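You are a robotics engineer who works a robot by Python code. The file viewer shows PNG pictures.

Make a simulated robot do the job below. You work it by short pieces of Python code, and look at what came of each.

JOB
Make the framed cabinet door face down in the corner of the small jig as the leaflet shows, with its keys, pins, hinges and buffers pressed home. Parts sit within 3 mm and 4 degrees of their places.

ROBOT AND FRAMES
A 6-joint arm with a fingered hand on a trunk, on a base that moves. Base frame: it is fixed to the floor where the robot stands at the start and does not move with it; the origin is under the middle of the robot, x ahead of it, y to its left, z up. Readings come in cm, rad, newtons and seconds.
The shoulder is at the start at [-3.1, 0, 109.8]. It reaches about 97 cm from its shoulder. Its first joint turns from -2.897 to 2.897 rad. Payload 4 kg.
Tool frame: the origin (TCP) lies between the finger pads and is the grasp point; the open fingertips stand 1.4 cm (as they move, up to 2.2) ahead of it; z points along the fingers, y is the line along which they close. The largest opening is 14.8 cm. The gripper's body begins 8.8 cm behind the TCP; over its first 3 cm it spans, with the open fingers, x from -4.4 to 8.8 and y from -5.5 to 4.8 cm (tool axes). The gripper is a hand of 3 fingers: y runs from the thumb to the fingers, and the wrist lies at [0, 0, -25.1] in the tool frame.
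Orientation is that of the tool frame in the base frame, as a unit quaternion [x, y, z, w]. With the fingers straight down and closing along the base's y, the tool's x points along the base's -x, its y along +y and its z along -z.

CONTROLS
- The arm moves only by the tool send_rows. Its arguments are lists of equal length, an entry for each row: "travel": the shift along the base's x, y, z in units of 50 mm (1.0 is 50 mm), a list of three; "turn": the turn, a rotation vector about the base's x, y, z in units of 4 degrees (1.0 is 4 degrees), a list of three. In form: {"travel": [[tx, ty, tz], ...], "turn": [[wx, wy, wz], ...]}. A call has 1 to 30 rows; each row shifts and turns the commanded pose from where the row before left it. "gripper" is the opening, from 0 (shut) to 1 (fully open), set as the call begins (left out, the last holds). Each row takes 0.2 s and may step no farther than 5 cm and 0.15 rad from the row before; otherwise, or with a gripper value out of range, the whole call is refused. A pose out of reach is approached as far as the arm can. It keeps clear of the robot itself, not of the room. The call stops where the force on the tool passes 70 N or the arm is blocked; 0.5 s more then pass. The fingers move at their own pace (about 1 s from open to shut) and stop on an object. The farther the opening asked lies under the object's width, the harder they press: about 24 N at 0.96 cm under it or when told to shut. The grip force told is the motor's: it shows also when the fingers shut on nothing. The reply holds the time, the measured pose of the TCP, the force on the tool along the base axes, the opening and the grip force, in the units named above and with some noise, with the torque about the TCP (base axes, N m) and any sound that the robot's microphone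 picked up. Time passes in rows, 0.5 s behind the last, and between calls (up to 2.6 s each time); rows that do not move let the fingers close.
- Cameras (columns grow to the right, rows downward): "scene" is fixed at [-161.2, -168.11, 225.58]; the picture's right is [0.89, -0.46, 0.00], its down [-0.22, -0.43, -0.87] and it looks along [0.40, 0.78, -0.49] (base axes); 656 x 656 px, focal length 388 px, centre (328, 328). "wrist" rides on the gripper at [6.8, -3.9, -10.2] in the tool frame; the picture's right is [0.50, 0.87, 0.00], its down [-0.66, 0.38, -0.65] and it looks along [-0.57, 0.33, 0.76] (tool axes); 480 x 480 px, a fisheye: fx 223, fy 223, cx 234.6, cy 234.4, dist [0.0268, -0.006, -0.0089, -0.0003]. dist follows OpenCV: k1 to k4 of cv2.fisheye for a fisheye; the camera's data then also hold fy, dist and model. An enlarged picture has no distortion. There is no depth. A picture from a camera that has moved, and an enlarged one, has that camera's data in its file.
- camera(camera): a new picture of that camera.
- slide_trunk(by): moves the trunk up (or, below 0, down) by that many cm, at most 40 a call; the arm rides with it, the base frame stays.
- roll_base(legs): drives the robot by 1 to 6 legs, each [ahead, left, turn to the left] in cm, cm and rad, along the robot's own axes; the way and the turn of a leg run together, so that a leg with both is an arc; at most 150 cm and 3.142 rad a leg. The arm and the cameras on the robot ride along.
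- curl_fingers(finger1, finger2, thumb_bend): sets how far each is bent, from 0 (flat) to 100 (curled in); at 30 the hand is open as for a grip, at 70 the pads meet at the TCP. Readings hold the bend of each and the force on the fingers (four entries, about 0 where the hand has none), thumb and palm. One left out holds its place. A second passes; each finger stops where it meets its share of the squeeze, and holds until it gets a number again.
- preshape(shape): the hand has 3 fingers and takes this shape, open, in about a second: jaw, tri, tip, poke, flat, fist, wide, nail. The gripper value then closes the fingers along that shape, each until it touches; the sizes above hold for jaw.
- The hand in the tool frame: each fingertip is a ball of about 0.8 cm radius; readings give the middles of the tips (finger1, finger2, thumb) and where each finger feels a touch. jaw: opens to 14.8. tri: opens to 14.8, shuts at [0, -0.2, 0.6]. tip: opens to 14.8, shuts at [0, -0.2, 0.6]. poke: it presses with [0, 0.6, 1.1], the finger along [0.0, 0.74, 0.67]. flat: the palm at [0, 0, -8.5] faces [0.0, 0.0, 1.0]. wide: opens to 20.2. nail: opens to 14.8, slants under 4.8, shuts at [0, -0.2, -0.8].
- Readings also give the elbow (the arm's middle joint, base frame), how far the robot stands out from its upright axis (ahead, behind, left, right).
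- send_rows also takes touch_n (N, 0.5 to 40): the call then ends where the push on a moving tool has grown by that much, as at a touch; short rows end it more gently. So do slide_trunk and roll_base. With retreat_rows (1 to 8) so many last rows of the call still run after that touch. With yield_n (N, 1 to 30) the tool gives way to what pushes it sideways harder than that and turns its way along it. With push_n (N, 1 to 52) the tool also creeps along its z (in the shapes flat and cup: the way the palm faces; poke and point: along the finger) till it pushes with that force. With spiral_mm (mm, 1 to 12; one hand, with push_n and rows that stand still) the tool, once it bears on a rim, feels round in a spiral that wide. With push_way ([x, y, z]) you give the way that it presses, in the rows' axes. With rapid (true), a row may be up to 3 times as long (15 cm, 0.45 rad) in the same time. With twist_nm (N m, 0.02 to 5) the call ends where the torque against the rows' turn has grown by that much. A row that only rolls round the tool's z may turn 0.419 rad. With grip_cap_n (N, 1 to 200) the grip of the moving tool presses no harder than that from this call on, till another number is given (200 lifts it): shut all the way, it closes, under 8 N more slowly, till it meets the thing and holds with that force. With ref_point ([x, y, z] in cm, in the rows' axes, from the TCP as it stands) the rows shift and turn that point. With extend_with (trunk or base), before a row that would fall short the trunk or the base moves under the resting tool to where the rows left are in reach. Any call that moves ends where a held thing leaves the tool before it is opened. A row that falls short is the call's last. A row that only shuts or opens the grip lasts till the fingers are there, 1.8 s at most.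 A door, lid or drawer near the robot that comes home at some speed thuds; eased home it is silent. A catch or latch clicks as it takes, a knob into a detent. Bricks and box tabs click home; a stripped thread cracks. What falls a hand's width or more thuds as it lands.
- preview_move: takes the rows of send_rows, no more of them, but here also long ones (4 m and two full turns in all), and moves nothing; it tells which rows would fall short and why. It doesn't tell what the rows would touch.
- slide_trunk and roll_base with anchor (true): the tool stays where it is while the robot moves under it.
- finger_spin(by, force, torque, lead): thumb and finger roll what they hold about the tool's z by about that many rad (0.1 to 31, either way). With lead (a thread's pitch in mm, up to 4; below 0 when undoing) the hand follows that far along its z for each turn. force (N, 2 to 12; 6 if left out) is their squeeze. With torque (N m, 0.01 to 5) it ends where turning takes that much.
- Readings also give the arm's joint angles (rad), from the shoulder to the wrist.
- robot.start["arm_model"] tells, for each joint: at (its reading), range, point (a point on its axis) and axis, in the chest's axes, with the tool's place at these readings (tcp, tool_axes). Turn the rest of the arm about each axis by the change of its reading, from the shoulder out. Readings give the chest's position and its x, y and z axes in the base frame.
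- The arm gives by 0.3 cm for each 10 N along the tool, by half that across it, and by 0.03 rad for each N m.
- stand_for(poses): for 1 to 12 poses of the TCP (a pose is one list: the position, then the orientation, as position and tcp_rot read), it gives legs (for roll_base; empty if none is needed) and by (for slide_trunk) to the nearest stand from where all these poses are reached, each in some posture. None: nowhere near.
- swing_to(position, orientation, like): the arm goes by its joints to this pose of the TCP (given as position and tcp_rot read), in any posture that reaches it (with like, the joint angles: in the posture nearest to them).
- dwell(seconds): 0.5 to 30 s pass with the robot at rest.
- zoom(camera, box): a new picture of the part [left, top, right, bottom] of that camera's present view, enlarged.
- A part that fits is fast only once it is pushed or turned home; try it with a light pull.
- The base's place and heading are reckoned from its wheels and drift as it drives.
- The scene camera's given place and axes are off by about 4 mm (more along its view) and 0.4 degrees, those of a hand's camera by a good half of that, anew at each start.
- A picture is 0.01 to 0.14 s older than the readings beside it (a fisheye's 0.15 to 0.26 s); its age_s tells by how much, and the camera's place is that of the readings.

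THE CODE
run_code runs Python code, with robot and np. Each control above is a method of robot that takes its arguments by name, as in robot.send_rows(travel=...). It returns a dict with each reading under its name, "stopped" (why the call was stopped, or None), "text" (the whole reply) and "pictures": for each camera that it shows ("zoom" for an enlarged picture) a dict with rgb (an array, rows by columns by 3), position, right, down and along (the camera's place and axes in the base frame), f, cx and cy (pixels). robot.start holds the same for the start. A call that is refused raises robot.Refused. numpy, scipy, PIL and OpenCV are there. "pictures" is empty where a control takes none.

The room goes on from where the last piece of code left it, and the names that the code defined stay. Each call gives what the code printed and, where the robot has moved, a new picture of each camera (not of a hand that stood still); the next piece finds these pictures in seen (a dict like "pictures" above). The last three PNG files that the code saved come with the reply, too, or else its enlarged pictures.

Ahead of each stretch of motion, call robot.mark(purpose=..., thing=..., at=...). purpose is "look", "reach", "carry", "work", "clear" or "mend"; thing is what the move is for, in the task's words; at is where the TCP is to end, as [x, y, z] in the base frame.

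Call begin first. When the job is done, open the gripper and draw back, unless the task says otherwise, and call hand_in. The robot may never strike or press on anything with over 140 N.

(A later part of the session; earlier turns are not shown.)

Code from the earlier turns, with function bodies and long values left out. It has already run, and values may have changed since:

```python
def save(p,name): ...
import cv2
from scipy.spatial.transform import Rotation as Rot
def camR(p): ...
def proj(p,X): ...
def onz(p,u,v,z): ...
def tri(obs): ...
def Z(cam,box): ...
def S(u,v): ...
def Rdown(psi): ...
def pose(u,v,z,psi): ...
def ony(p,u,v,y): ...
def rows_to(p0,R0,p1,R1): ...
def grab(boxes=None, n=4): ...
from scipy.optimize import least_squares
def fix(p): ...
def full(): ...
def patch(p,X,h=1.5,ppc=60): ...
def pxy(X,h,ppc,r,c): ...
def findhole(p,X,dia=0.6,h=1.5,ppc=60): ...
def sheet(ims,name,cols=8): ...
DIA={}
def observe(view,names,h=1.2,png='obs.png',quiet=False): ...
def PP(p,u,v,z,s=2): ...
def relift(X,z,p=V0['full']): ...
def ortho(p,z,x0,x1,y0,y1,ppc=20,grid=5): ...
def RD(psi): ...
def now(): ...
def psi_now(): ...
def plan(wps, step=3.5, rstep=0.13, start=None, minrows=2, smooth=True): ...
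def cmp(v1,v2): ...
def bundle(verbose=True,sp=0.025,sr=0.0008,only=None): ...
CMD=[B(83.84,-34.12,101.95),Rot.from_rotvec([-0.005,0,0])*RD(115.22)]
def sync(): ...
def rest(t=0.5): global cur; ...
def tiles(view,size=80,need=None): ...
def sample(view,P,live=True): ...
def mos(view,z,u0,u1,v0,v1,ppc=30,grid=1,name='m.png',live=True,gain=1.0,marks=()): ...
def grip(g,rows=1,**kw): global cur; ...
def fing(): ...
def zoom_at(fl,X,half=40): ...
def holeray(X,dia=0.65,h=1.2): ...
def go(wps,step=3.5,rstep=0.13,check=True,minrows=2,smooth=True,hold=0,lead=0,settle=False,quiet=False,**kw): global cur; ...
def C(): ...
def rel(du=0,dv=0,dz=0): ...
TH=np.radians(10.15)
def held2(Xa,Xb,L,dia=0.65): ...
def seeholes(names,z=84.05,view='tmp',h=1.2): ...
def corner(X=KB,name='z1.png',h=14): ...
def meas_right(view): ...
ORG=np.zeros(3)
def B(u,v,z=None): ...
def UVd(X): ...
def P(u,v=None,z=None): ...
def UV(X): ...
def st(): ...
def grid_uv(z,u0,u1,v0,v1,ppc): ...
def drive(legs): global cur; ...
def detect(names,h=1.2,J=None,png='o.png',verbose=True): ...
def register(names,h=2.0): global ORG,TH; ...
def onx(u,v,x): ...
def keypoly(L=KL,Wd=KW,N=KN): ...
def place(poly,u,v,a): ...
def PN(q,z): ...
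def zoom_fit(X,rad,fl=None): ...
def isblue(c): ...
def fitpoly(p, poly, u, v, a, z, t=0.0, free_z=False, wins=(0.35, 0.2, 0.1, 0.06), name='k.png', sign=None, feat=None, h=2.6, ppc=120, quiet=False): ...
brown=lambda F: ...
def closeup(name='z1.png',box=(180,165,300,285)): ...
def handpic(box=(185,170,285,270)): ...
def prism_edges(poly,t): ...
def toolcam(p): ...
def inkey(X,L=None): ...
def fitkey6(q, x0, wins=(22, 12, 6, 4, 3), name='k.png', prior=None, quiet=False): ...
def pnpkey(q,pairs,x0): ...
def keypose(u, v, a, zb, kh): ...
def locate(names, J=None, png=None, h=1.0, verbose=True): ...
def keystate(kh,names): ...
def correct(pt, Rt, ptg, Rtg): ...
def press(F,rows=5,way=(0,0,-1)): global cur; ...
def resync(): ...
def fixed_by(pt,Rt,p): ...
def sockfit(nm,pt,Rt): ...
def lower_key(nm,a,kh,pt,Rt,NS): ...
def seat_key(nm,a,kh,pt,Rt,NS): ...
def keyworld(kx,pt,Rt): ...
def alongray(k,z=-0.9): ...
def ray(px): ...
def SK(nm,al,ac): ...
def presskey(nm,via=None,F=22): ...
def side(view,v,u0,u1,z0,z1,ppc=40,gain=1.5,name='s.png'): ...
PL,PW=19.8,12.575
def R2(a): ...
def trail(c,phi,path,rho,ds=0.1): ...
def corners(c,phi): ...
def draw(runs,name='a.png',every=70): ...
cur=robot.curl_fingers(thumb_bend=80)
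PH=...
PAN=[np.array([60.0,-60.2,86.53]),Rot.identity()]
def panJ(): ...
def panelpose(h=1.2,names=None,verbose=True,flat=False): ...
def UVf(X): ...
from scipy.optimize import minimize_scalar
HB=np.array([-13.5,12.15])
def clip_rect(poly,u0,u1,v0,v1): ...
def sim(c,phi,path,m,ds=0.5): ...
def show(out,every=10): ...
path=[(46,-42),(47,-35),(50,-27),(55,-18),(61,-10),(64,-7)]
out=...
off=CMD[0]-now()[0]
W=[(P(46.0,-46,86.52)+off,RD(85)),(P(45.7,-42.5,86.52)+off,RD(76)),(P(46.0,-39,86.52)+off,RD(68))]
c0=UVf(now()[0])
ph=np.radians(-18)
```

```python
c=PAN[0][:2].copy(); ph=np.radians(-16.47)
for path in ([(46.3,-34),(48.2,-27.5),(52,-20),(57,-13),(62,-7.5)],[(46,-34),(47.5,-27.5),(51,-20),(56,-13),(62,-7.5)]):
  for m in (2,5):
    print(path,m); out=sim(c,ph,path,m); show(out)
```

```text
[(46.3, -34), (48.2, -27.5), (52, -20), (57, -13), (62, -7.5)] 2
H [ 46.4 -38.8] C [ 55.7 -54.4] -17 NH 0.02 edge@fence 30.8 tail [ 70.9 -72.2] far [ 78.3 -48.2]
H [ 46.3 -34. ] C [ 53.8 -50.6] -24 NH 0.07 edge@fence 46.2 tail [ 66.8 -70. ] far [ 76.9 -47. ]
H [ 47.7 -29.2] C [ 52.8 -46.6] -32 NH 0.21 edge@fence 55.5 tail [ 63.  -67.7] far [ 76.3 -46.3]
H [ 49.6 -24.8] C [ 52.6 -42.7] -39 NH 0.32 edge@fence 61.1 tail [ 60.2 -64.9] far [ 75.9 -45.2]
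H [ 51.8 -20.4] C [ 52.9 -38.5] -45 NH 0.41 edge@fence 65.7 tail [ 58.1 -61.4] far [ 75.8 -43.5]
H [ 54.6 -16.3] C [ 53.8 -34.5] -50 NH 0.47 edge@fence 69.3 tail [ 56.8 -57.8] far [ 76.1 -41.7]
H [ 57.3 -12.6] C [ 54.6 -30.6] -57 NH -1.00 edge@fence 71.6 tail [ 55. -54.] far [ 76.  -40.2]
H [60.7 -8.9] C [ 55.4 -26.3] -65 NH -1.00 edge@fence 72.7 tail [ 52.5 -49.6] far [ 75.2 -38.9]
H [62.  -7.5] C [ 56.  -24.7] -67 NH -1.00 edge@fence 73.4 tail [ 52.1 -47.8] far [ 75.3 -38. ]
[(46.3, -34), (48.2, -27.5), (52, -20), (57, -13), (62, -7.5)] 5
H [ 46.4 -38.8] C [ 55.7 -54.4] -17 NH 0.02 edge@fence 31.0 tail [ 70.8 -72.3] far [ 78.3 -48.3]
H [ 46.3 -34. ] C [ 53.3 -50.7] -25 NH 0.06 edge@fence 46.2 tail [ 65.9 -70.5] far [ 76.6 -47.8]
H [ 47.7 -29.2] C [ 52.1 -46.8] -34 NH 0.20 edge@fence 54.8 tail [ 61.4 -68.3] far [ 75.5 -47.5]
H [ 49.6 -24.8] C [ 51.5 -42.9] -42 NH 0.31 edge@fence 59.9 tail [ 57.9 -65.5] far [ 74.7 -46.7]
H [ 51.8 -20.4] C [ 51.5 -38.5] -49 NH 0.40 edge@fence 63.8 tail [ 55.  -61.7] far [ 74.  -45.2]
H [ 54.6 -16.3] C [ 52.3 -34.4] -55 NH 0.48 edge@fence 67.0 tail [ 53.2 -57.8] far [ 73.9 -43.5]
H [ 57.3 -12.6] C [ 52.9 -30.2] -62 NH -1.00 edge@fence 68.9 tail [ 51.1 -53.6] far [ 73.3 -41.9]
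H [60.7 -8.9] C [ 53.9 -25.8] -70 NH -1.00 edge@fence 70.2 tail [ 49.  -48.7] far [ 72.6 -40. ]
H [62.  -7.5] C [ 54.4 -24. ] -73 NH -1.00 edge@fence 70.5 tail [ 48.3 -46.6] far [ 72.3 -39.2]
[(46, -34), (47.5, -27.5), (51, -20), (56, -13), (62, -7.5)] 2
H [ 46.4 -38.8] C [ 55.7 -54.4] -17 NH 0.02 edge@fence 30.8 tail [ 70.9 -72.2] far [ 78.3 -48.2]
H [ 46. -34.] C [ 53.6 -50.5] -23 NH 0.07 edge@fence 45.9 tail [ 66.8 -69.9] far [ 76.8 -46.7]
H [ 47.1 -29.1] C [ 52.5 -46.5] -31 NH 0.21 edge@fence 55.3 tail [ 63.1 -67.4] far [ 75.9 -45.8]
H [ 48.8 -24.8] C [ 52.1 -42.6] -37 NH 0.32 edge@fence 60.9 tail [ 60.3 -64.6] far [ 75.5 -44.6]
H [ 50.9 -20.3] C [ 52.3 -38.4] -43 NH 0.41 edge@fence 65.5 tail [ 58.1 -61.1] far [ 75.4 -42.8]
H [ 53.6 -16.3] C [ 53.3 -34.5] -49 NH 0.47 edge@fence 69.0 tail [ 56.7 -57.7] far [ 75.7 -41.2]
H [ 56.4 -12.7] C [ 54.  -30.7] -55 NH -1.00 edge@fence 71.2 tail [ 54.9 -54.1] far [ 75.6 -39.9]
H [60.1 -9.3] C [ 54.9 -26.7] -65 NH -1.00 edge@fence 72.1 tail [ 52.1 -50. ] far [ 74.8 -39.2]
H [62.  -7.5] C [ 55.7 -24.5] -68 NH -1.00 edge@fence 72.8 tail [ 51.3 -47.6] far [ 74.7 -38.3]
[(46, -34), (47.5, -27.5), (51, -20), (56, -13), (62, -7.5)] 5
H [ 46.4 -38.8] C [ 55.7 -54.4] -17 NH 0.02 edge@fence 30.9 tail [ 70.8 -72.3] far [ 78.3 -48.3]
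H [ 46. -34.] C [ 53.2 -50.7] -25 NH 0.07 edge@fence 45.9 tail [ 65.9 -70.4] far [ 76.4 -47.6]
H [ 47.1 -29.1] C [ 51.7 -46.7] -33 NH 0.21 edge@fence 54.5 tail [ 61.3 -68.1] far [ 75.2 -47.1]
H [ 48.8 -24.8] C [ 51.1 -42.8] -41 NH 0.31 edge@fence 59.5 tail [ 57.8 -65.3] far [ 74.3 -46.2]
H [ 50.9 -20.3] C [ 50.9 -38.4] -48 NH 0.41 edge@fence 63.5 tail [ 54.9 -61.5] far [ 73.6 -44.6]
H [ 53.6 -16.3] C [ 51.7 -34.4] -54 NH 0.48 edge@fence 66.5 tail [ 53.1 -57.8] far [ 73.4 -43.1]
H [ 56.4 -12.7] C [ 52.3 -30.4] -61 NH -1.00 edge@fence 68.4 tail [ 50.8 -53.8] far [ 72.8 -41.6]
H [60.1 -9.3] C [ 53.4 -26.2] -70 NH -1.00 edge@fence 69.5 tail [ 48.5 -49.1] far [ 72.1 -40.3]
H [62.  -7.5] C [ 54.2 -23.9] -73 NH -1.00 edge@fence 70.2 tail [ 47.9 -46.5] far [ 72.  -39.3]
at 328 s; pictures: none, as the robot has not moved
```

```python
off=CMD[0]-now()[0]; print(UVd(off)); off=np.array([0,0,off[2]])
W=[(P(46.4,-33.8,86.42)+off,RD(57)),(P(48.3,-27.5,86.45)+off,RD(45.5)),(P(50.3,-23.5,86.45)+off,RD(38.5))]
go(W,step=0.6,touch_n=12,settle=True); fing()
def guess(ph,z=None):
    c0=UVf(now()[0]); ph=np.radians(ph); PAN[0]=np.r_[c0[:2]-R2(ph)@HB,PAN[0][2] if z is None else z]; PAN[1]=Rot.from_rotvec([0,0,ph])
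guess(psi_now()-90+8,86.5)
panelpose(h=1.6,names=['p6','d1','p7','p5','p4']); panelpose(h=1.0);
```

```text
[-0.006  0.171 -0.15 ]
t 336.1 uvz [ 50.24  -23.532  86.5  ] psi 38.91 tz [-0.    -0.004 -1.   ] F [-0.035 -3.61   4.32 ] T [-0.056 -0.031  0.14 ] w 1.07 g 7.5 stop: None []
 ff [0.0, 5.2, 0.0, 0.1, 9.8, 0.0] tips [[2.01, 1.2, 0.61], [-1.98, 1.04, 0.6], [0.02, -0.38, 0.07]] bend [62.0, 63.0, 69.0] touch [None, [-1.9, 0.57, 0.85], [0.29, -0.35, 0.93]]
panel on ['p6', 'd1', 'p7', 'p5'] centre [ 51.24 -41.9   86.11] yaw -44.65 normal [-0.002  0.028  1.   ] res 0.003
 underside corners [[46.0, -19.09, 83.96], [74.17, -46.91, 84.79], [56.49, -64.8, 85.25], [28.32, -36.97, 84.42]]
 tips in panel [[-15.49, 13.78, 0.35], [-11.54, 13.17, 0.28], [-13.68, 11.97, 0.83]]
panel on ['p2', 'p5', 'p6', 'p7', 'd1'] centre [ 51.24 -41.9   86.11] yaw -44.66 normal [-0.002  0.028  1.   ] res 0.004
 underside corners [[46.01, -19.09, 83.97], [74.16, -46.92, 84.79], [56.48, -64.8, 85.25], [28.32, -36.97, 84.43]]
 tips in panel [[-15.49, 13.77, 0.35], [-11.54, 13.17, 0.28], [-13.68, 11.97, 0.83]]
at 336 s; pictures: scene, wrist, o.png
```

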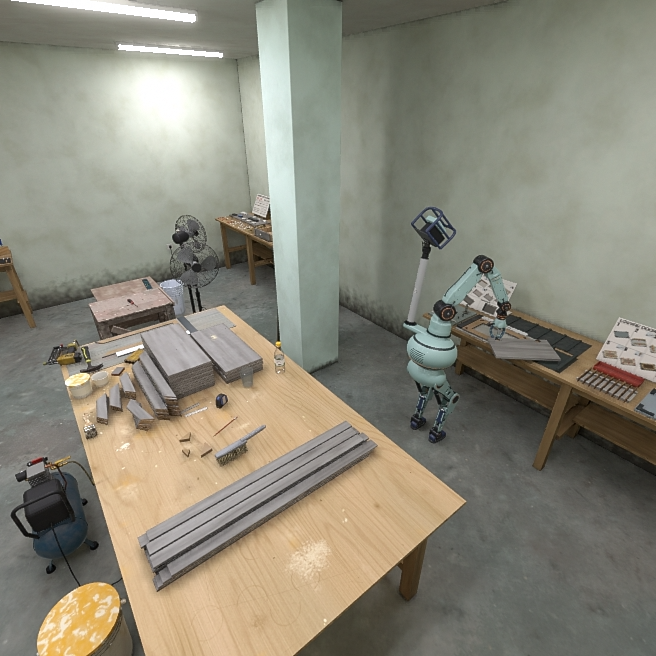

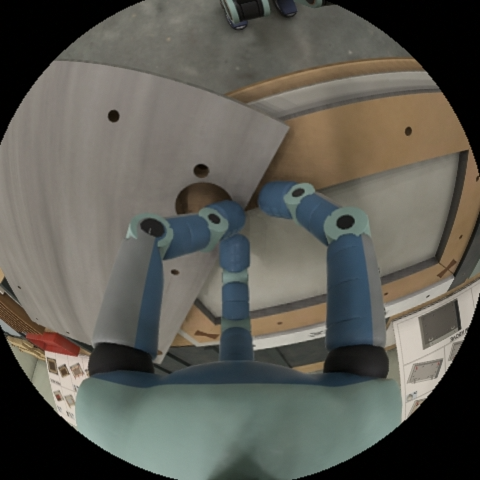

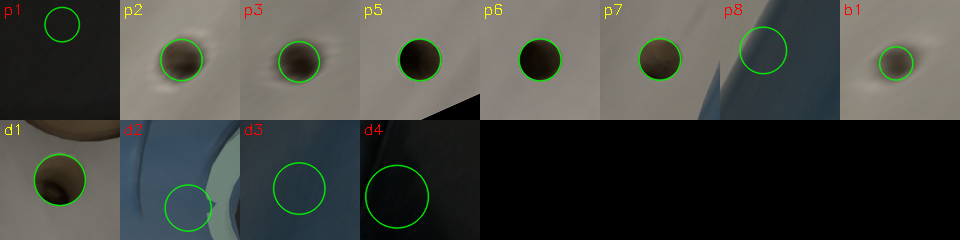

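```python
def sim2(c,phi,path,m=0,ds=0.25,HBk=np.array([-13.5,10.35]),push=0.25):
    c=np.array(c,float); out=[]
    for tg in path:
        tg=np.array(tg,float)
        while True:
            h=c+R2(phi)@HBk; d=tg-h; n=np.linalg.norm(d)
            if n<1e-3: break
            d*=min(1,ds/n); poly=corners(c,phi); rail=clip_rect(poly,48,72,-51.4,-51.3); fr=np.vstack([clip_rect(poly,*r) for r in((46.4,51.5,-37.45,2.1),(66.46,71.56,-37.45,2.1),(46.4,71.56,-37.45,-32.35),(46.4,71.56,-3,2.1))])
            load=(c+push*h)/(1+push)
            if len(rail):
                Q=np.vstack([rail,fr]); zz=np.r_[np.full(len(rail),0.95),np.zeros(len(fr))]
            else: Q=fr; zz=np.zeros(len(fr))
            A=np.c_[np.ones(len(Q)),Q-load]; k=30.
            x=minimize(lambda x:(x[0]+0.5*k*(np.maximum(zz-A@x,0)**2).sum(),np.r_[1,0,0]-k*np.maximum(zz-A@x,0)@A),[0.3,0,0],jac=True,method='BFGS').x
            N=k*np.maximum(zz-A@x,0); r=Q-h; f=lambda w:(N*np.hypot(d[0]-w*r[:,1],d[1]+w*r[:,0])).sum()+m*w
            w=minimize_scalar(f,bounds=(-0.05,0.05),method='bounded').x; phi+=w; c=h+d-R2(phi)@HBk
            cz=np.c_[np.ones(4),corners(c,phi)-load]@x; out.append((c.copy(),phi,cz,h+d))
    return out
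from scipy.optimize import minimize
def show2(out,every=10):
    for c,phi,cz,h in out[::every]+[out[-1]]:
        n=R2(phi)@[0,1]; uf=c[0]+(PW-n[1]*(-33.5-c[1]))/max(n[0],1e-3)
        print('H',h.round(1),'C',c.round(1),'%.0f'%np.degrees(phi),'edge@fence %.1f'%uf,'lead',corners(c,phi)[0].round(1),'tail',corners(c,phi)[2].round(1),'z',cz.round(2))
c=PAN[0][:2].copy(); ph=np.radians(-44.66)
for path in ([(52.5,-18),(56,-12),(58,-9)],[(53.5,-19),(58,-12),(59.5,-9)],[(55,-21),(57,-12),(57.5,-9)]):
    print(path); out=sim2(c,ph,path); show2(out)
```

```text
[(52.5, -18), (56, -12), (58, -9)]
H [ 49.  -24.8] C [ 51.3 -41.7] -45 edge@fence 60.9 lead [ 46.1 -18.8] tail [ 56.4 -64.6] z [-0.03  0.81  1.34  0.5 ]
H [ 50.2 -22.6] C [ 51.7 -39.5] -47 edge@fence 63.2 lead [ 47.5 -16.5] tail [ 55.8 -62.6] z [-0.02  0.79  1.26  0.45]
H [ 51.3 -20.4] C [ 52.2 -37.4] -50 edge@fence 65.4 lead [ 48.9 -14.1] tail [ 55.5 -60.6] z [-0.02  0.76  1.18  0.4 ]
H [ 52.4 -18.1] C [ 52.8 -35.2] -51 edge@fence 67.6 lead [ 50.2 -11.8] tail [ 55.3 -58.5] z [-0.02  0.74  1.12  0.36]
H [ 53.6 -16.1] C [ 53.5 -33.1] -53 edge@fence 69.5 lead [51.6 -9.7] tail [ 55.3 -56.5] z [-0.01  0.72  1.06  0.33]
H [ 54.9 -13.9] C [ 54.2 -30.9] -55 edge@fence 71.5 lead [53.1 -7.5] tail [ 55.4 -54.3] z [-0.05  0.68  1.01  0.29]
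H [ 56.1 -11.8] C [ 55.  -28.8] -56 edge@fence 73.3 lead [54.5 -5.3] tail [ 55.6 -52.2] z [-0.15  0.1   1.01  0.75]
H [57.5 -9.7] C [ 55.7 -26.6] -59 edge@fence 74.7 lead [56.1 -3.2] tail [ 55.3 -50.1] z [-0.01 -0.    0.   -0.  ]
H [58. -9.] C [ 55.9 -25.9] -59 edge@fence 75.0 lead [56.7 -2.4] tail [ 55.2 -49.3] z [-0. -0. -0. -0.]
[(53.5, -19), (58, -12), (59.5, -9)]
H [ 49.1 -24.9] C [ 51.3 -41.7] -45 edge@fence 60.9 lead [ 46.2 -18.8] tail [ 56.4 -64.6] z [-0.03  0.81  1.34  0.5 ]
H [ 50.6 -22.9] C [ 51.9 -39.8] -48 edge@fence 63.1 lead [ 48.  -16.7] tail [ 55.7 -63. ] z [-0.02  0.8   1.27  0.44]
H [ 52.1 -20.9] C [ 52.6 -37.9] -51 edge@fence 65.2 lead [ 49.8 -14.6] tail [ 55.3 -61.2] z [-0.02  0.79  1.2   0.39]
H [ 53.5 -19. ] C [ 53.3 -36. ] -53 edge@fence 67.1 lead [ 51.5 -12.6] tail [ 55.1 -59.4] z [-0.01  0.78  1.14  0.36]
H [ 54.9 -16.9] C [ 54.1 -33.9] -55 edge@fence 69.1 lead [ 53.1 -10.5] tail [ 55.  -57.3] z [-0.05  0.74  1.09  0.3 ]
H [ 56.2 -14.8] C [ 54.9 -31.8] -57 edge@fence 71.0 lead [54.6 -8.3] tail [ 55.1 -55.2] z [-0.07  0.7   1.04  0.26]
H [ 57.6 -12.7] C [ 55.7 -29.6] -59 edge@fence 72.8 lead [56.2 -6.2] tail [ 55.3 -53.1] z [-0.21  0.19  1.07  0.67]
H [ 58.7 -10.7] C [ 56.4 -27.5] -60 edge@fence 74.4 lead [57.5 -4.1] tail [ 55.4 -51. ] z [-0.01 -0.    0.   -0.  ]
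H [59.5 -9. ] C [ 56.8 -25.8] -61 edge@fence 75.3 lead [58.4 -2.4] tail [ 55.3 -49.2] z [-0. -0. -0. -0.]
[(55, -21), (57, -12), (57.5, -9)]
H [ 49.1 -24.9] C [ 51.3 -41.8] -45 edge@fence 60.8 lead [ 46.2 -18.9] tail [ 56.4 -64.7] z [-0.03  0.82  1.34  0.5 ]
H [ 51.2 -23.5] C [ 52.2 -40.5] -49 edge@fence 62.7 lead [ 48.8 -17.3] tail [ 55.6 -63.7] z [-0.02  0.83  1.29  0.44]
H [ 53.3 -22.1] C [ 53.  -39.2] -53 edge@fence 64.5 lead [ 51.3 -15.8] tail [ 54.8 -62.5] z [-0.02  0.84  1.25  0.38]
H [ 55.1 -20.8] C [ 53.9 -37.7] -57 edge@fence 66.1 lead [ 53.4 -14.3] tail [ 54.3 -61.2] z [-0.06  0.84  1.21  0.32]
H [ 55.6 -18.3] C [ 54.2 -35.3] -57 edge@fence 68.1 lead [ 54.  -11.8] tail [ 54.4 -58.7] z [-0.06  0.79  1.13  0.28]
H [ 56.1 -15.9] C [ 54.6 -32.8] -58 edge@fence 70.0 lead [54.6 -9.4] tail [ 54.6 -56.3] z [-0.07  0.73  1.07  0.26]
H [ 56.7 -13.4] C [ 55.  -30.4] -58 edge@fence 71.8 lead [55.2 -6.9] tail [ 54.9 -53.8] z [-0.2   0.15  1.14  0.79]
H [ 57.2 -11. ] C [ 55.4 -27.9] -58 edge@fence 73.6 lead [55.8 -4.5] tail [ 55.1 -51.4] z [-0.18  0.14  0.96  0.63]
H [57.5 -9. ] C [ 55.7 -25.9] -59 edge@fence 75.0 lead [56.1 -2.5] tail [ 55.3 -49.4] z [-0. -0. -0. -0.]
at 336 s; pictures: none, as the robot has not moved
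```

```python
def hookR(psi,tilt=8):
    a=np.radians(psi-30); ax=B(np.cos(a),np.sin(a),0)
    return Rot.from_rotvec(ax*np.radians(tilt))*RD(psi)
TT=np.array([0,-4.8,1.29])
def hookpose(th,psi): R=hookR(psi); return (P(*th)-R.apply(TT),R)
cup=PAN[0]+PAN[1].apply([-13.5,10.35,0]); print(cup)
p,R=hookpose(cup+[0,0,1.9],10)
print([UVf(p+R.apply(t)).round(2) for t in ([4.16,2.4,1.29],[-4.16,2.4,1.29],TT)])
robot.mark(purpose='mend',thing='panel',at=list(map(float,hookpose(cup+[0,0,-0.4],10)[0])))
go([rel(0,0,2.3)],step=1.2,quiet=True); resync()
go([(p,R)],step=1.0,gripper=0.54,settle=True); fing()
panelpose(h=1.0);
```

```text
[ 48.918 -25.056  85.638]
[array([ 55.26, -19.78,  88.54]), array([ 56.73, -27.9 ,  87.54]), array([ 48.92, -25.06,  87.54])]
t 339.2 uvz [ 53.806 -24.442  89.09 ] psi 9.79 tz [ 0.051  0.133 -0.99 ] F [-0.225 -0.011  0.08 ] T [-0.013 -0.018 -0.02 ] w 7.93 g 0.0 stop: None []
 ff [0.0, 0.0, 0.1, 0.1, 0.0, 0.0] tips [[4.13, 2.35, 0.58], [-4.06, 2.39, 0.59], [0.01, -4.83, 0.65]] bend [49.0, 49.0, 49.0] touch None
panel on ['p4', 'p5', 'p6', 'p7', 'p8', 'd1', 'd3'] centre [ 51.11 -41.9   86.19] yaw -44.14 normal [-0.001  0.03   1.   ] res 0.002
 underside corners [[45.66, -19.14, 84.01], [74.07, -46.72, 84.85], [56.55, -64.75, 85.38], [28.14, -37.18, 84.54]]
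 tips in panel [[-12.14, 18.69, 3.65], [-5.53, 14.02, 2.41], [-13.06, 10.56, 2.4]]
at 339 s; pictures: scene, wrist, o.png
```

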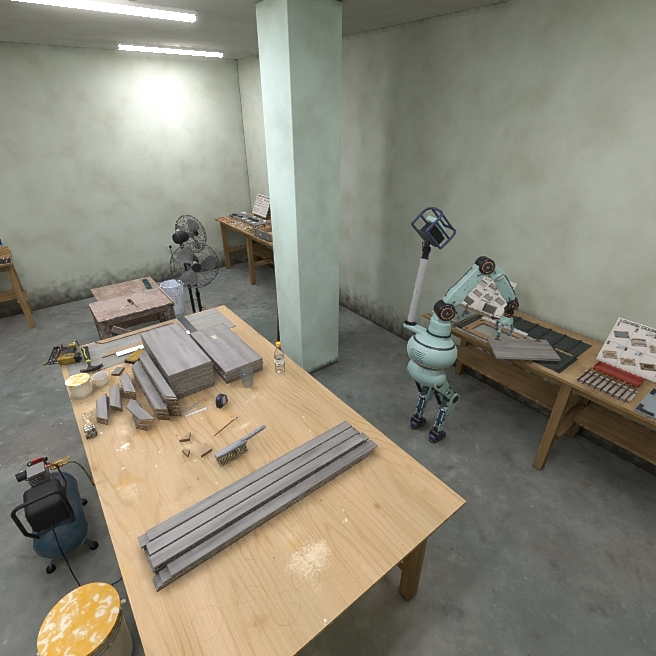

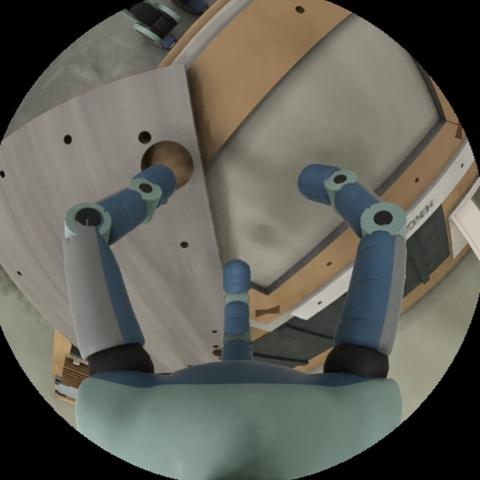

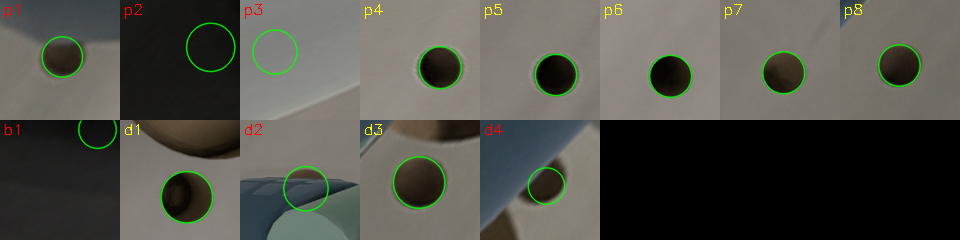

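```python
TT=np.array([0,-4.82,0.62])
def pdir(x,y,z): d=PAN[1].apply([x,y,z]); return B(*d)
p1=CMD[0]+pdir(-0.45,-0.1,-1.3)
go([(p1,CMD[1]),(p1+[0,0,-1.7],CMD[1])],step=0.45,touch_n=2,settle=True); fing(); panelpose(h=0.9,names=['p5','p6','p7','d1','p4','p8']);
```

```text
t 342.1 uvz [ 53.397 -24.227  86.38 ] psi 9.88 tz [ 0.052  0.131 -0.99 ] F [0.11  0.448 0.63 ] T [-0.018  0.013 -0.02 ] w 7.98 g 0.1 stop: stopped in row 9: the force on the tool changed by as much as was asked; the commanded pose now lies on the row's line, as far along as the tool got []
 ff [0.0, 0.1, 0.0, 0.1, 0.7, 0.0] tips [[4.13, 2.35, 0.58], [-4.06, 2.39, 0.59], [0.01, -4.83, 0.65]] bend [49.0, 49.0, 48.0] touch [None, None, [-0.46, -5.23, 1.4]]
panel on ['p6', 'p7', 'd1', 'p4', 'p8'] centre [ 51.17 -41.76  86.25] yaw -44.21 normal [-0.001  0.03   1.   ] res 0.002
 underside corners [[45.75, -18.99, 84.06], [74.13, -46.6, 84.92], [56.59, -64.61, 85.44], [28.21, -37.01, 84.58]]
 tips in panel [[-12.62, 18.45, 0.88], [-5.99, 13.8, -0.35], [-13.51, 10.32, -0.36]]
at 342 s; pictures: scene, wrist, o.png
```

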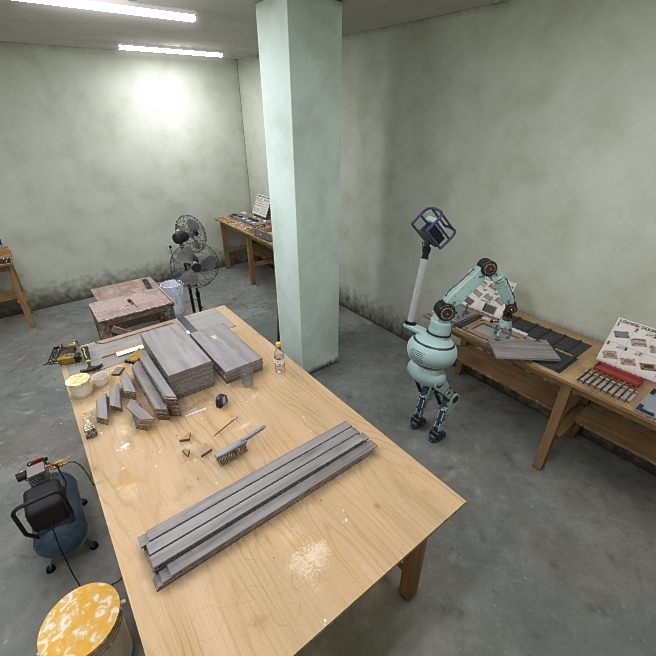

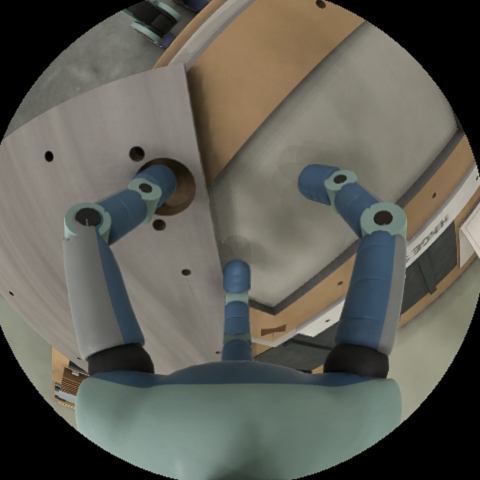

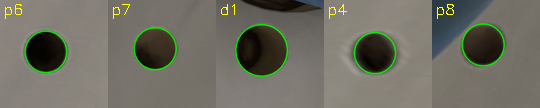

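```python
robot.mark(purpose='carry',thing='panel',at=list(map(float,P(66,-12,86.2))))
p,R=now(); th0=UVf(p+R.apply(TT)); off=CMD[0]-p; print(th0,UVd(off))
def hk(c,ph,z,lead=3.5,tb=(-13.9,11.35)):
    t=np.array(c)+R2(np.radians(ph))@np.array(tb); p,R=hookpose((t[0],t[1],z),ph+42.5-lead); return (p+[0,0,off[2]],R)
z0=th0[2]
W=[hk((51.17,-41.76),-44.2,z0,0),hk((52.6,-40),-53,z0-0.05),hk((54.3,-37.5),-64,z0-0.1),hk((55.2,-35.3),-71,z0-0.15)]
go(W,step=0.6,touch_n=14,settle=True); fing()
def guess2(ph):
    p,R=now(); t=UVf(p+R.apply(cur['fingertips'][2])); a=np.radians(ph); PAN[0]=np.r_[t[:2]-R2(a)@[-13.9,11.35],86.0]; PAN[1]=Rot.from_rotvec([-0.02,0,0])*Rot.from_rotvec([0,0,a])
guess2(psi_now()-39); panelpose(h=1.6,names=['p6','d1','p7','p5','p4']); panelpose(h=1.0);
```

```text
[ 48.694 -24.971  85.407] [-0.213  0.017  0.   ]
t 348.3 uvz [ 65.442 -21.227  86.36 ] psi -30.54 tz [ 0.123  0.061 -0.99 ] F [-0.639 -3.523  3.59 ] T [-0.258  0.036  0.82 ] w 7.98 g 0.0 stop: None []
 ff [0.0, 9.3, 0.1, 0.1, 10.4, 0.1] tips [[4.13, 2.35, 0.58], [-4.2, 2.47, 0.6], [0.01, -4.83, 0.65]] bend [49.0, 48.0, 49.0] touch [None, [-5.0, 2.18, 0.12], [0.39, -4.49, 0.66]]
panel on ['p6', 'd1', 'p7'] centre [ 54.13 -35.32  86.12] yaw -73.56 normal [-0.003  0.028  1.   ] res 0.000
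 underside corners [[60.59, -12.82, 84.02], [71.8, -50.78, 85.09], [47.67, -57.9, 85.22], [36.47, -19.93, 84.15]]
 tips in panel [[-11.42, 19.49, 0.73], [-5.67, 13.58, -0.43], [-13.87, 11.65, -0.33]]
panel on ['p4', 'p6', 'p7', 'd1', 'd2'] centre [ 54.12 -35.31  86.11] yaw -73.63 normal [-0.002  0.026  1.   ] res 0.003
 underside corners [[60.61, -12.82, 84.04], [71.76, -50.8, 85.06], [47.63, -57.88, 85.19], [36.48, -19.9, 84.17]]
 tips in panel [[-11.44, 19.48, 0.72], [-5.67, 13.58, -0.43], [-13.87, 11.64, -0.34]]
at 348 s; pictures: scene, wrist, o.png
```

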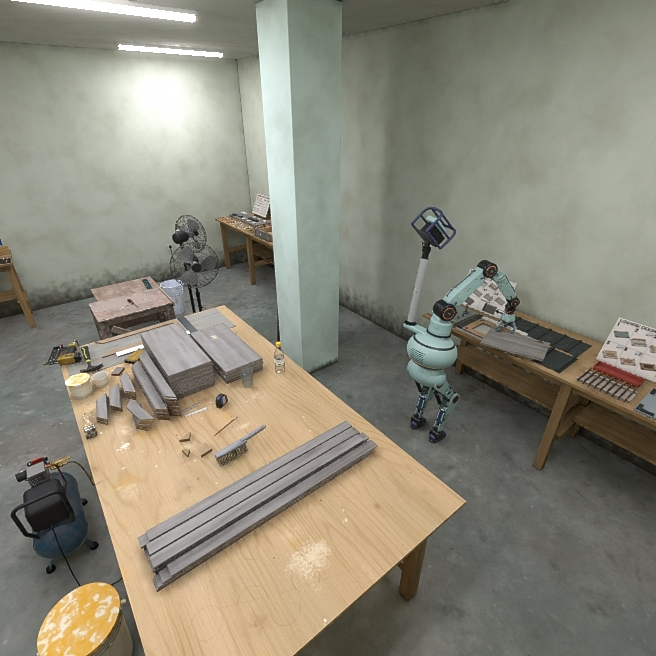

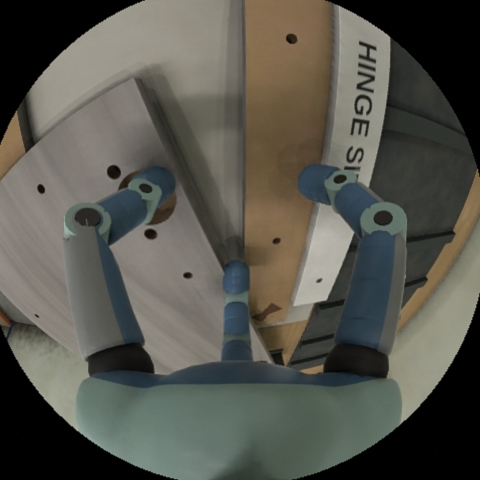

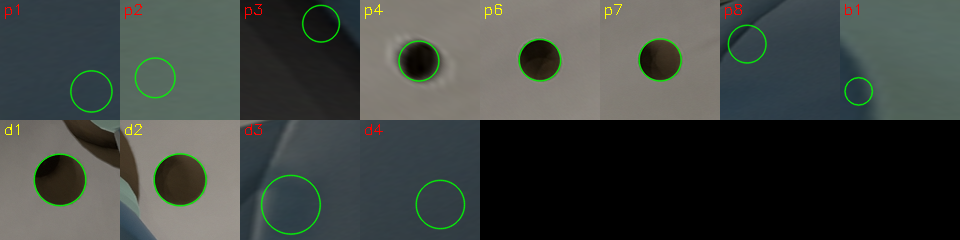

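```python
p,R=now(); th0=UVf(p+R.apply(TT)); print(th0,UVd(CMD[0]-p)); z0=UVf(CMD[0]+CMD[1].apply(TT))[2]; off=np.zeros(3); print(z0)
tb=(-13.9,11.75)
W=[hk((55.2,-32.5),-76.5,z0-0.06,1,tb),hk((56.0,-29.5),-79,z0-0.12,1,tb),hk((56.3,-26.5),-82,z0-0.12,1,tb)]
go(W,step=0.45,touch_n=14,settle=True); fing()
guess2(psi_now()-43); PAN[0][2]=85.6; PAN[1]=Rot.from_rotvec([0,0,np.radians(psi_now()-43)]); panelpose(h=1.6,names=['p6','d1','p7','p5','p4','d2']); panelpose(h=1.0);
```

```text
[ 61.379 -18.747  85.382] [-0.045  0.16  -0.153]
85.25716556910531
t 353.2 uvz [ 69.575 -14.408  86.15 ] psi -39.93 tz [ 0.13   0.045 -0.99 ] F [-2.602 -4.391  3.6  ] T [-0.016  0.196  0.31 ] w 8.03 g 0.0 stop: None []
 ff [0.0, 0.8, 0.0, 0.0, 9.8, 0.0] tips [[4.13, 2.35, 0.58], [-4.2, 2.47, 0.6], [-0.01, -4.95, 0.57]] bend [49.0, 48.0, 48.0] touch [None, [-5.0, 2.37, 0.79], [0.1, -5.32, 1.41]]
panel on ['p6', 'd1', 'p7', 'p4', 'd2'] centre [ 56.38 -26.68  85.59] yaw -82.65 normal [-0.002 -0.001  1.   ] res 0.003
 underside corners [[66.32, -5.43, 84.13], [71.38, -44.71, 84.11], [46.44, -47.93, 84.06], [41.37, -8.65, 84.08]]
 tips in panel [[-11.59, 19.32, 0.59], [-5.84, 13.37, -0.39], [-14.12, 11.38, -0.39]]
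panel on ['p4', 'p6', 'p7', 'd1', 'd2'] centre [ 56.38 -26.68  85.6 ] yaw -82.64 normal [-0.002 -0.001  1.   ] res 0.004
 underside corners [[66.32, -5.43, 84.13], [71.39, -44.71, 84.12], [46.45, -47.93, 84.06], [41.37, -8.66, 84.07]]
 tips in panel [[-11.58, 19.32, 0.59], [-5.83, 13.37, -0.39], [-14.12, 11.38, -0.39]]
at 353 s; pictures: scene, wrist, o.png
```

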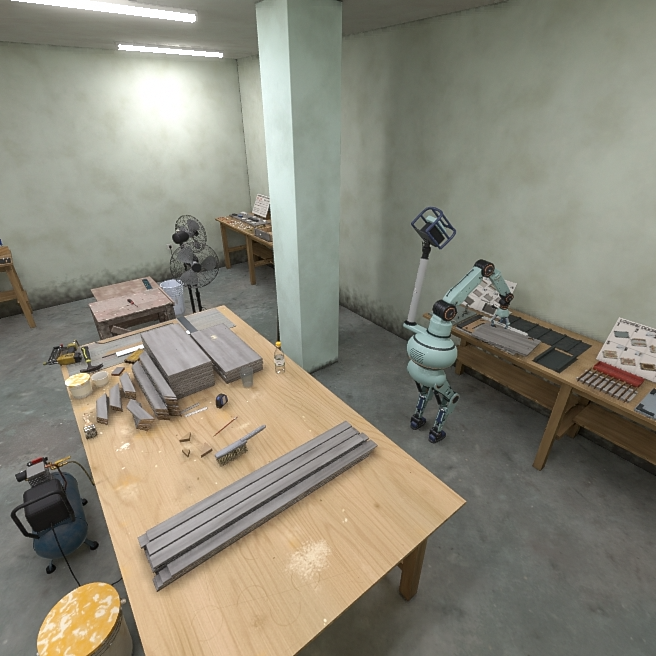

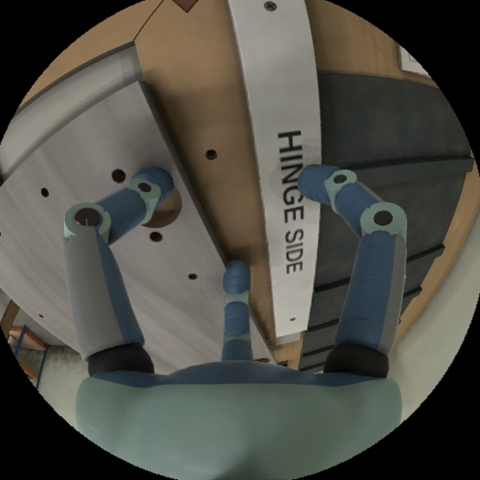

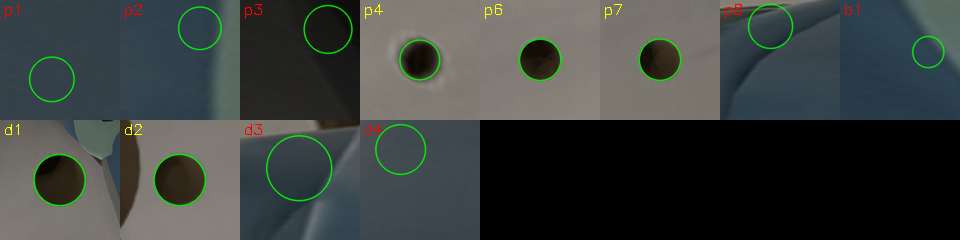

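```python
z0=UVf(CMD[0]+CMD[1].apply(TT))[2]; print(z0, UVf(now()[0]+now()[1].apply(TT)))
def hk2(t,psi,up,z):
    a=np.radians(psi-120); R=Rot.from_rotvec(B(np.cos(a),np.sin(a),0)*np.radians(up))*hookR(psi); return (P(t[0],t[1],z)-R.apply(TT),R)
tb=(-14.15,11.45)
t1=np.array([57.0,-22.8])+R2(np.radians(-87))@np.array(tb)
t2=np.array([57.7,-20.6])+R2(np.radians(-88))@np.array(tb)
t3=np.array([58.5,-18.5])+R2(np.radians(-89))@np.array(tb)
print(t1,t2,t3)
W=[hk2(t1,-45.5,1.5,z0),hk2(t2,-44,7,z0),hk2(t3,-42,8,z0)]
robot.mark(purpose='carry',thing='panel',at=list(map(float,W[-1][0])))
go(W,step=0.45,touch_n=10,settle=True); fing()
guess2(-88); PAN[0][2]=85.6; PAN[1]=Rot.from_rotvec([0,0,np.radians(-88)]); panelpose(h=1.6,names=['p6','d1','p7','p5','p4','d2']); panelpose(h=1.0);
```

```text
85.1371655691053 [ 65.969 -11.293  85.194]
[67.694 -8.07 ] [68.649 -6.059] [69.701 -4.152]
t 355.9 uvz [ 71.022 -11.822  86.11 ] psi -43.24 tz [ 0.134  0.026 -0.991] F [4.402 1.784 2.52 ] T [0.105 0.022 0.31 ] w 7.9 g 0.1 stop: stopped in row 9: the force on the tool changed by as much as was asked; the commanded pose now lies on the row's line, as far along as the tool got []
 ff [0.0, 5.9, 0.0, 0.0, 3.0, 0.0] tips [[4.13, 2.35, 0.58], [-3.87, 2.31, 0.65], [0.05, -4.84, 0.56]] bend [49.0, 50.0, 49.0] touch [None, [-4.69, 2.24, 0.96], [-0.57, -5.27, 1.4]]
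panel on ['p6', 'd1', 'p7', 'p4', 'd2'] centre [ 57.37 -23.12  85.59] yaw -85.32 normal [-0.001  0.     1.   ] res 0.005
 underside corners [[68.28, -2.36, 84.1], [71.52, -41.82, 84.1], [46.45, -43.88, 84.08], [43.22, -4.41, 84.07]]
 tips in panel [[-11.19, 19.2, 0.58], [-5.84, 13.33, -0.38], [-13.77, 11.41, -0.43]]
panel on ['p4', 'p6', 'p7', 'd1', 'd2'] centre [ 57.37 -23.12  85.58] yaw -85.33 normal [-0.001 -0.     1.   ] res 0.004
 underside corners [[68.29, -2.36, 84.1], [71.51, -41.83, 84.09], [46.45, -43.87, 84.07], [43.22, -4.41, 84.08]]
 tips in panel [[-11.19, 19.2, 0.58], [-5.84, 13.33, -0.37], [-13.77, 11.41, -0.43]]
at 356 s; pictures: scene, wrist, o.png
```

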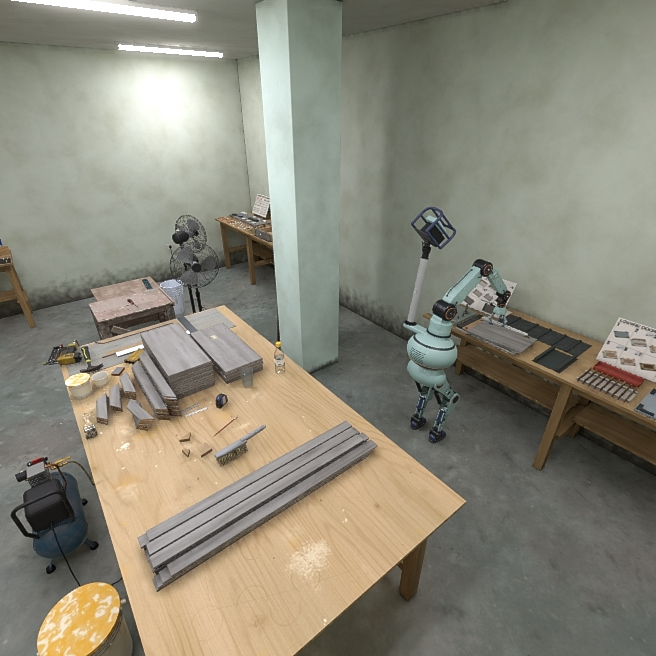

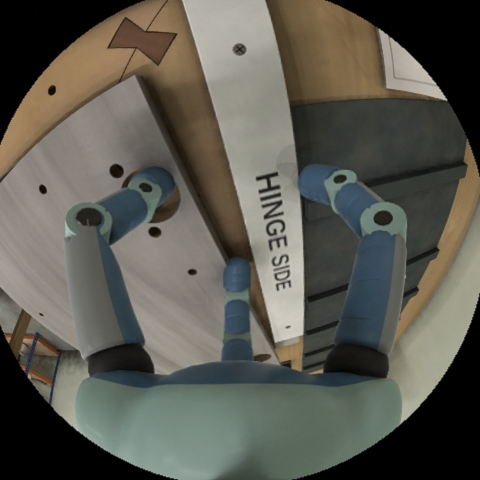

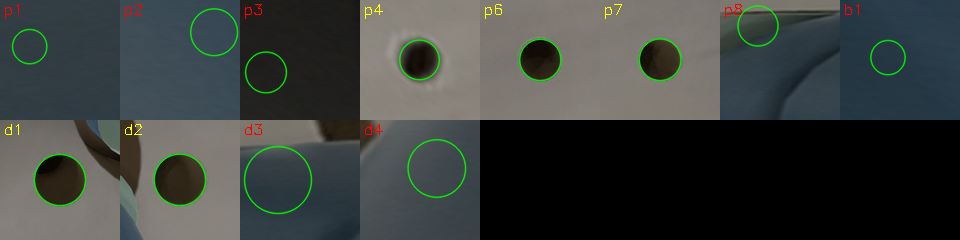

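```python
W=[hk2((68.3,-7.2),-40,5,z0),hk2(t2+[0.2,0],-39,8,z0),hk2(t3,-39,8,z0)]
go(W,step=0.4,touch_n=14,settle=True); fing()
guess2(-88); PAN[0][2]=85.6; PAN[1]=Rot.from_rotvec([0,0,np.radians(-87.5)]); panelpose(h=1.6,names=['p6','d1','p7','p5','p4','d2']); panelpose(h=1.0);
```

```text
t 359.8 uvz [73.247 -7.435 86.69 ] psi -37.14 tz [ 0.173 -0.071 -0.982] F [-1.373 -3.991  0.32 ] T [-0.073  0.044  0.23 ] w 7.93 g 0.0 stop: None []
 ff [0.0, 0.0, 0.1, 0.1, 4.0, 0.0] tips [[4.13, 2.35, 0.58], [-4.22, 2.42, 0.64], [-0.08, -4.76, 0.58]] bend [48.0, 48.0, 48.0] touch [None, None, [0.55, -5.33, 0.51]]
panel on ['p6', 'd1', 'p7', 'p4', 'd2'] centre [ 58.8  -19.16  85.53] yaw -89.33 normal [-0.002 -0.001  1.   ] res 0.003
 underside corners [[71.14, 0.79, 84.09], [71.61, -38.81, 84.04], [46.46, -39.1, 83.98], [45.99, 0.49, 84.03]]
 tips in panel [[-13.38, 19.02, 1.15], [-6.7, 14.02, 0.73], [-14.32, 10.94, -0.32]]
panel on ['p1', 'p4', 'p6', 'p7', 'p8', 'd1', 'd2', 'd3'] centre [ 58.8  -19.16  85.54] yaw -89.30 normal [-0.002 -0.001  1.   ] res 0.005
 underside corners [[71.14, 0.79, 84.08], [71.62, -38.8, 84.05], [46.47, -39.11, 83.99], [45.99, 0.48, 84.02]]
 tips in panel [[-13.37, 19.02, 1.15], [-6.69, 14.02, 0.72], [-14.32, 10.94, -0.32]]
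at 360 s; pictures: scene, wrist, o.png
```

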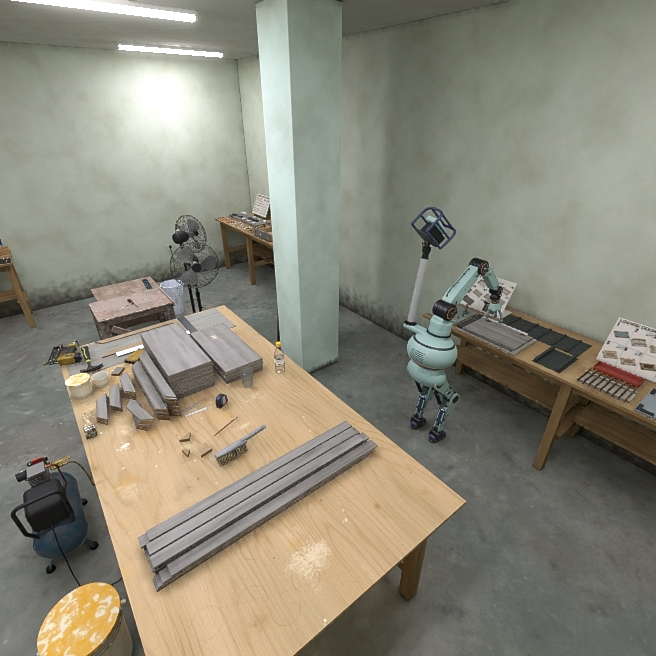

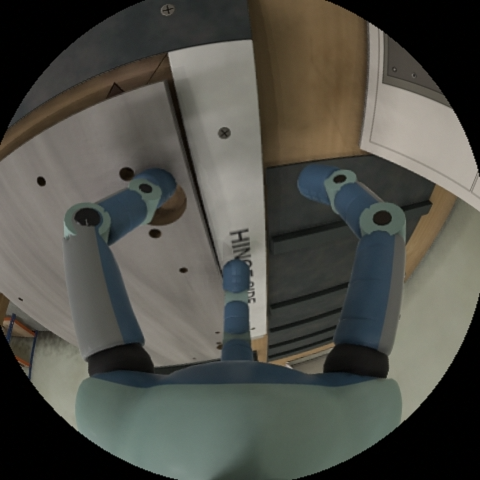

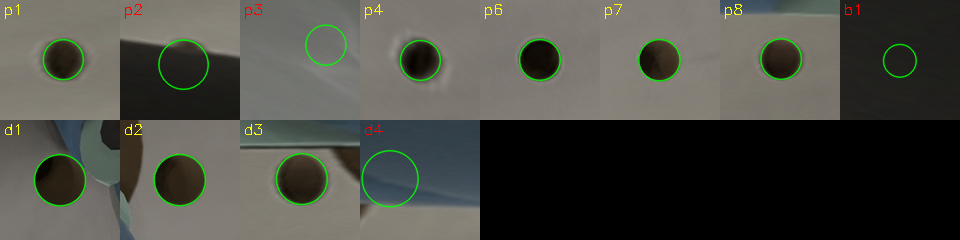

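```python
go([rel(0.55,1.25,-0.06),rel(0.85,1.7,-0.08)],step=0.2,touch_n=7,settle=True); fing()
PAN[0]=np.array([58.98,-17.7,85.56]); PAN[1]=Rot.from_rotvec([0,0,-np.pi/2]); panelpose(h=1.0)
mos('V32',84.68,60,78,-14,8,ppc=42,gain=1.25,name='m.png');
```

```text
t 361.7 uvz [73.388 -7.043 86.74 ] psi -37.07 tz [ 0.172 -0.073 -0.982] F [0.33  0.256 0.58 ] T [0.   0.   0.01] w 8.02 g 0.0 stop: stopped in row 4: the force on the tool changed by as much as was asked; the commanded pose now lies on the row's line, as far along as the tool got []
 ff [0.0, 0.0, 0.1, 0.1, 0.1, 0.0] tips [[4.13, 2.35, 0.58], [-4.22, 2.42, 0.64], [0.01, -4.8, 0.51]] bend [48.0, 48.0, 47.0] touch None
panel on ['p1', 'p4', 'p6', 'p7', 'p8', 'd1', 'd2', 'd3'] centre [ 58.91 -18.49  85.44] yaw -89.62 normal [-0.002 -0.002  1.   ] res 0.004
 underside corners [[71.35, 1.39, 84.0], [71.62, -38.21, 83.92], [46.47, -38.37, 83.88], [46.2, 1.23, 83.95]]
 tips in panel [[-13.2, 18.98, 1.28], [-6.49, 14.02, 0.89], [-14.19, 10.9, -0.12]]
at 362 s; pictures: scene, wrist, o.png, m.png
```

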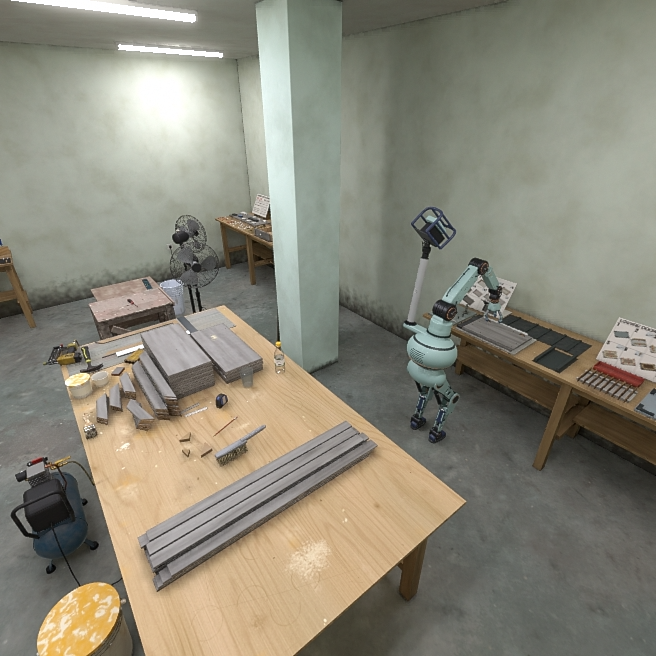

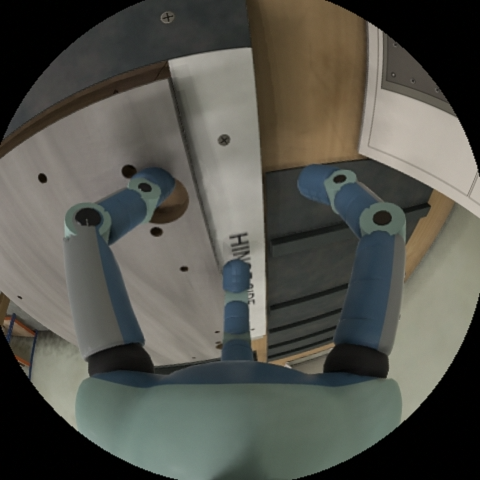

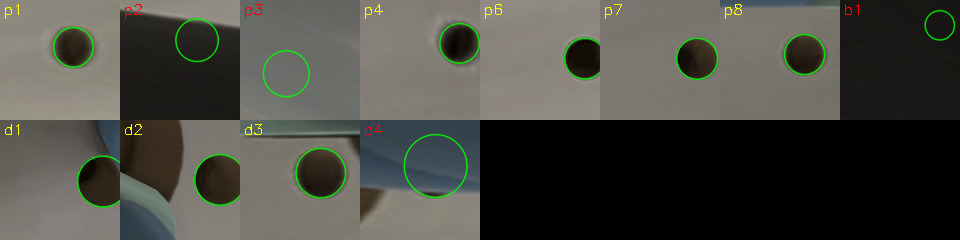

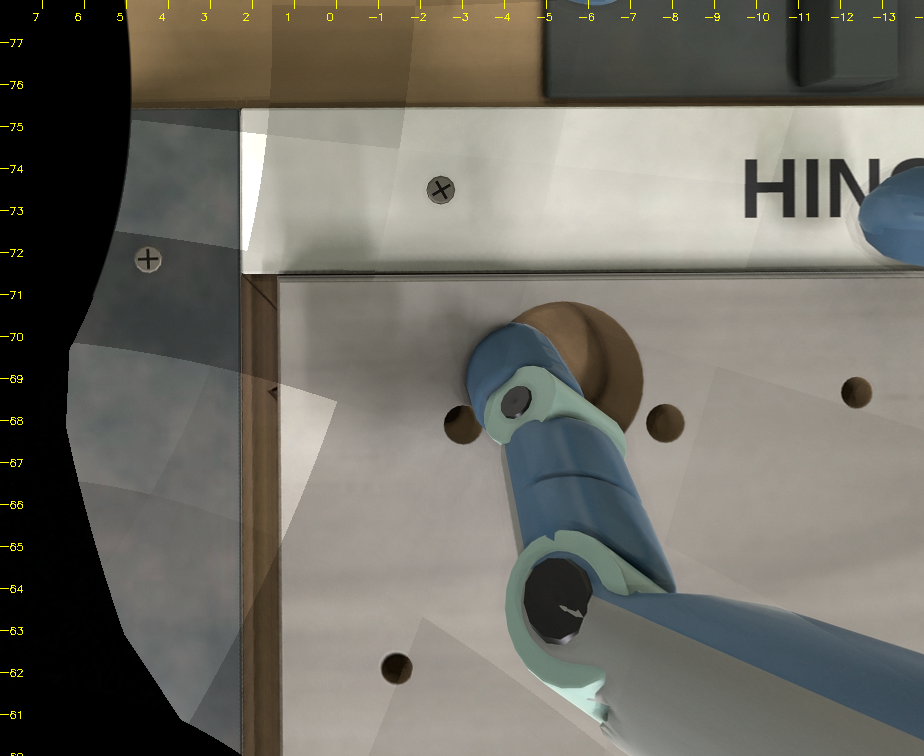

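```python
print(UVd(CMD[0]-now()[0]))
go([rel(0.0,0.0,-0.3),rel(0.3,0.9,-0.3),rel(0.55,1.3,-0.3)],step=0.2,touch_n=18,settle=True); fing()
PAN[0]=np.array([58.98,-17.7,85.56]); PAN[1]=Rot.from_rotvec([0,0,-np.pi/2]); panelpose(h=1.0); d=detect(['fL','fR'])
mos('V33',84.68,60,78,-14,8,ppc=42,gain=1.25,name='m.png');
```

```text
[-0.085  0.044 -0.085]
t 364.6 uvz [73.575 -6.223 86.49 ] psi -37.29 tz [ 0.169 -0.071 -0.983] F [-0.163 -0.347  5.68 ] T [0.133 0.291 0.02 ] w 7.93 g 0.0 stop: stopped in row 10: the force on the tool changed by as much as was asked; the commanded pose now lies on the row's line, as far along as the tool got []
 ff [0.1, 0.0, 0.0, 0.0, 6.6, 0.0] tips [[4.13, 2.35, 0.58], [-4.22, 2.42, 0.64], [0.0, -4.8, 0.6]] bend [48.0, 48.0, 49.0] touch [None, None, [-0.38, -5.23, 1.37]]
panel on ['p1', 'p4', 'p6', 'p7', 'p8', 'd1', 'd2', 'd3'] centre [ 58.76 -17.68  85.35] yaw -90.31 normal [-0.004 -0.     1.   ] res 0.004
 underside corners [[71.44, 2.05, 83.9], [71.23, -37.55, 83.9], [46.08, -37.41, 83.8], [46.3, 2.19, 83.81]]
 tips in panel [[-13.42, 19.16, 1.1], [-6.67, 14.26, 0.69], [-14.34, 11.08, -0.35]]
  fL off [-0.131  0.162] d 0.674
at 365 s; pictures: scene, wrist, o.png, m.png
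```

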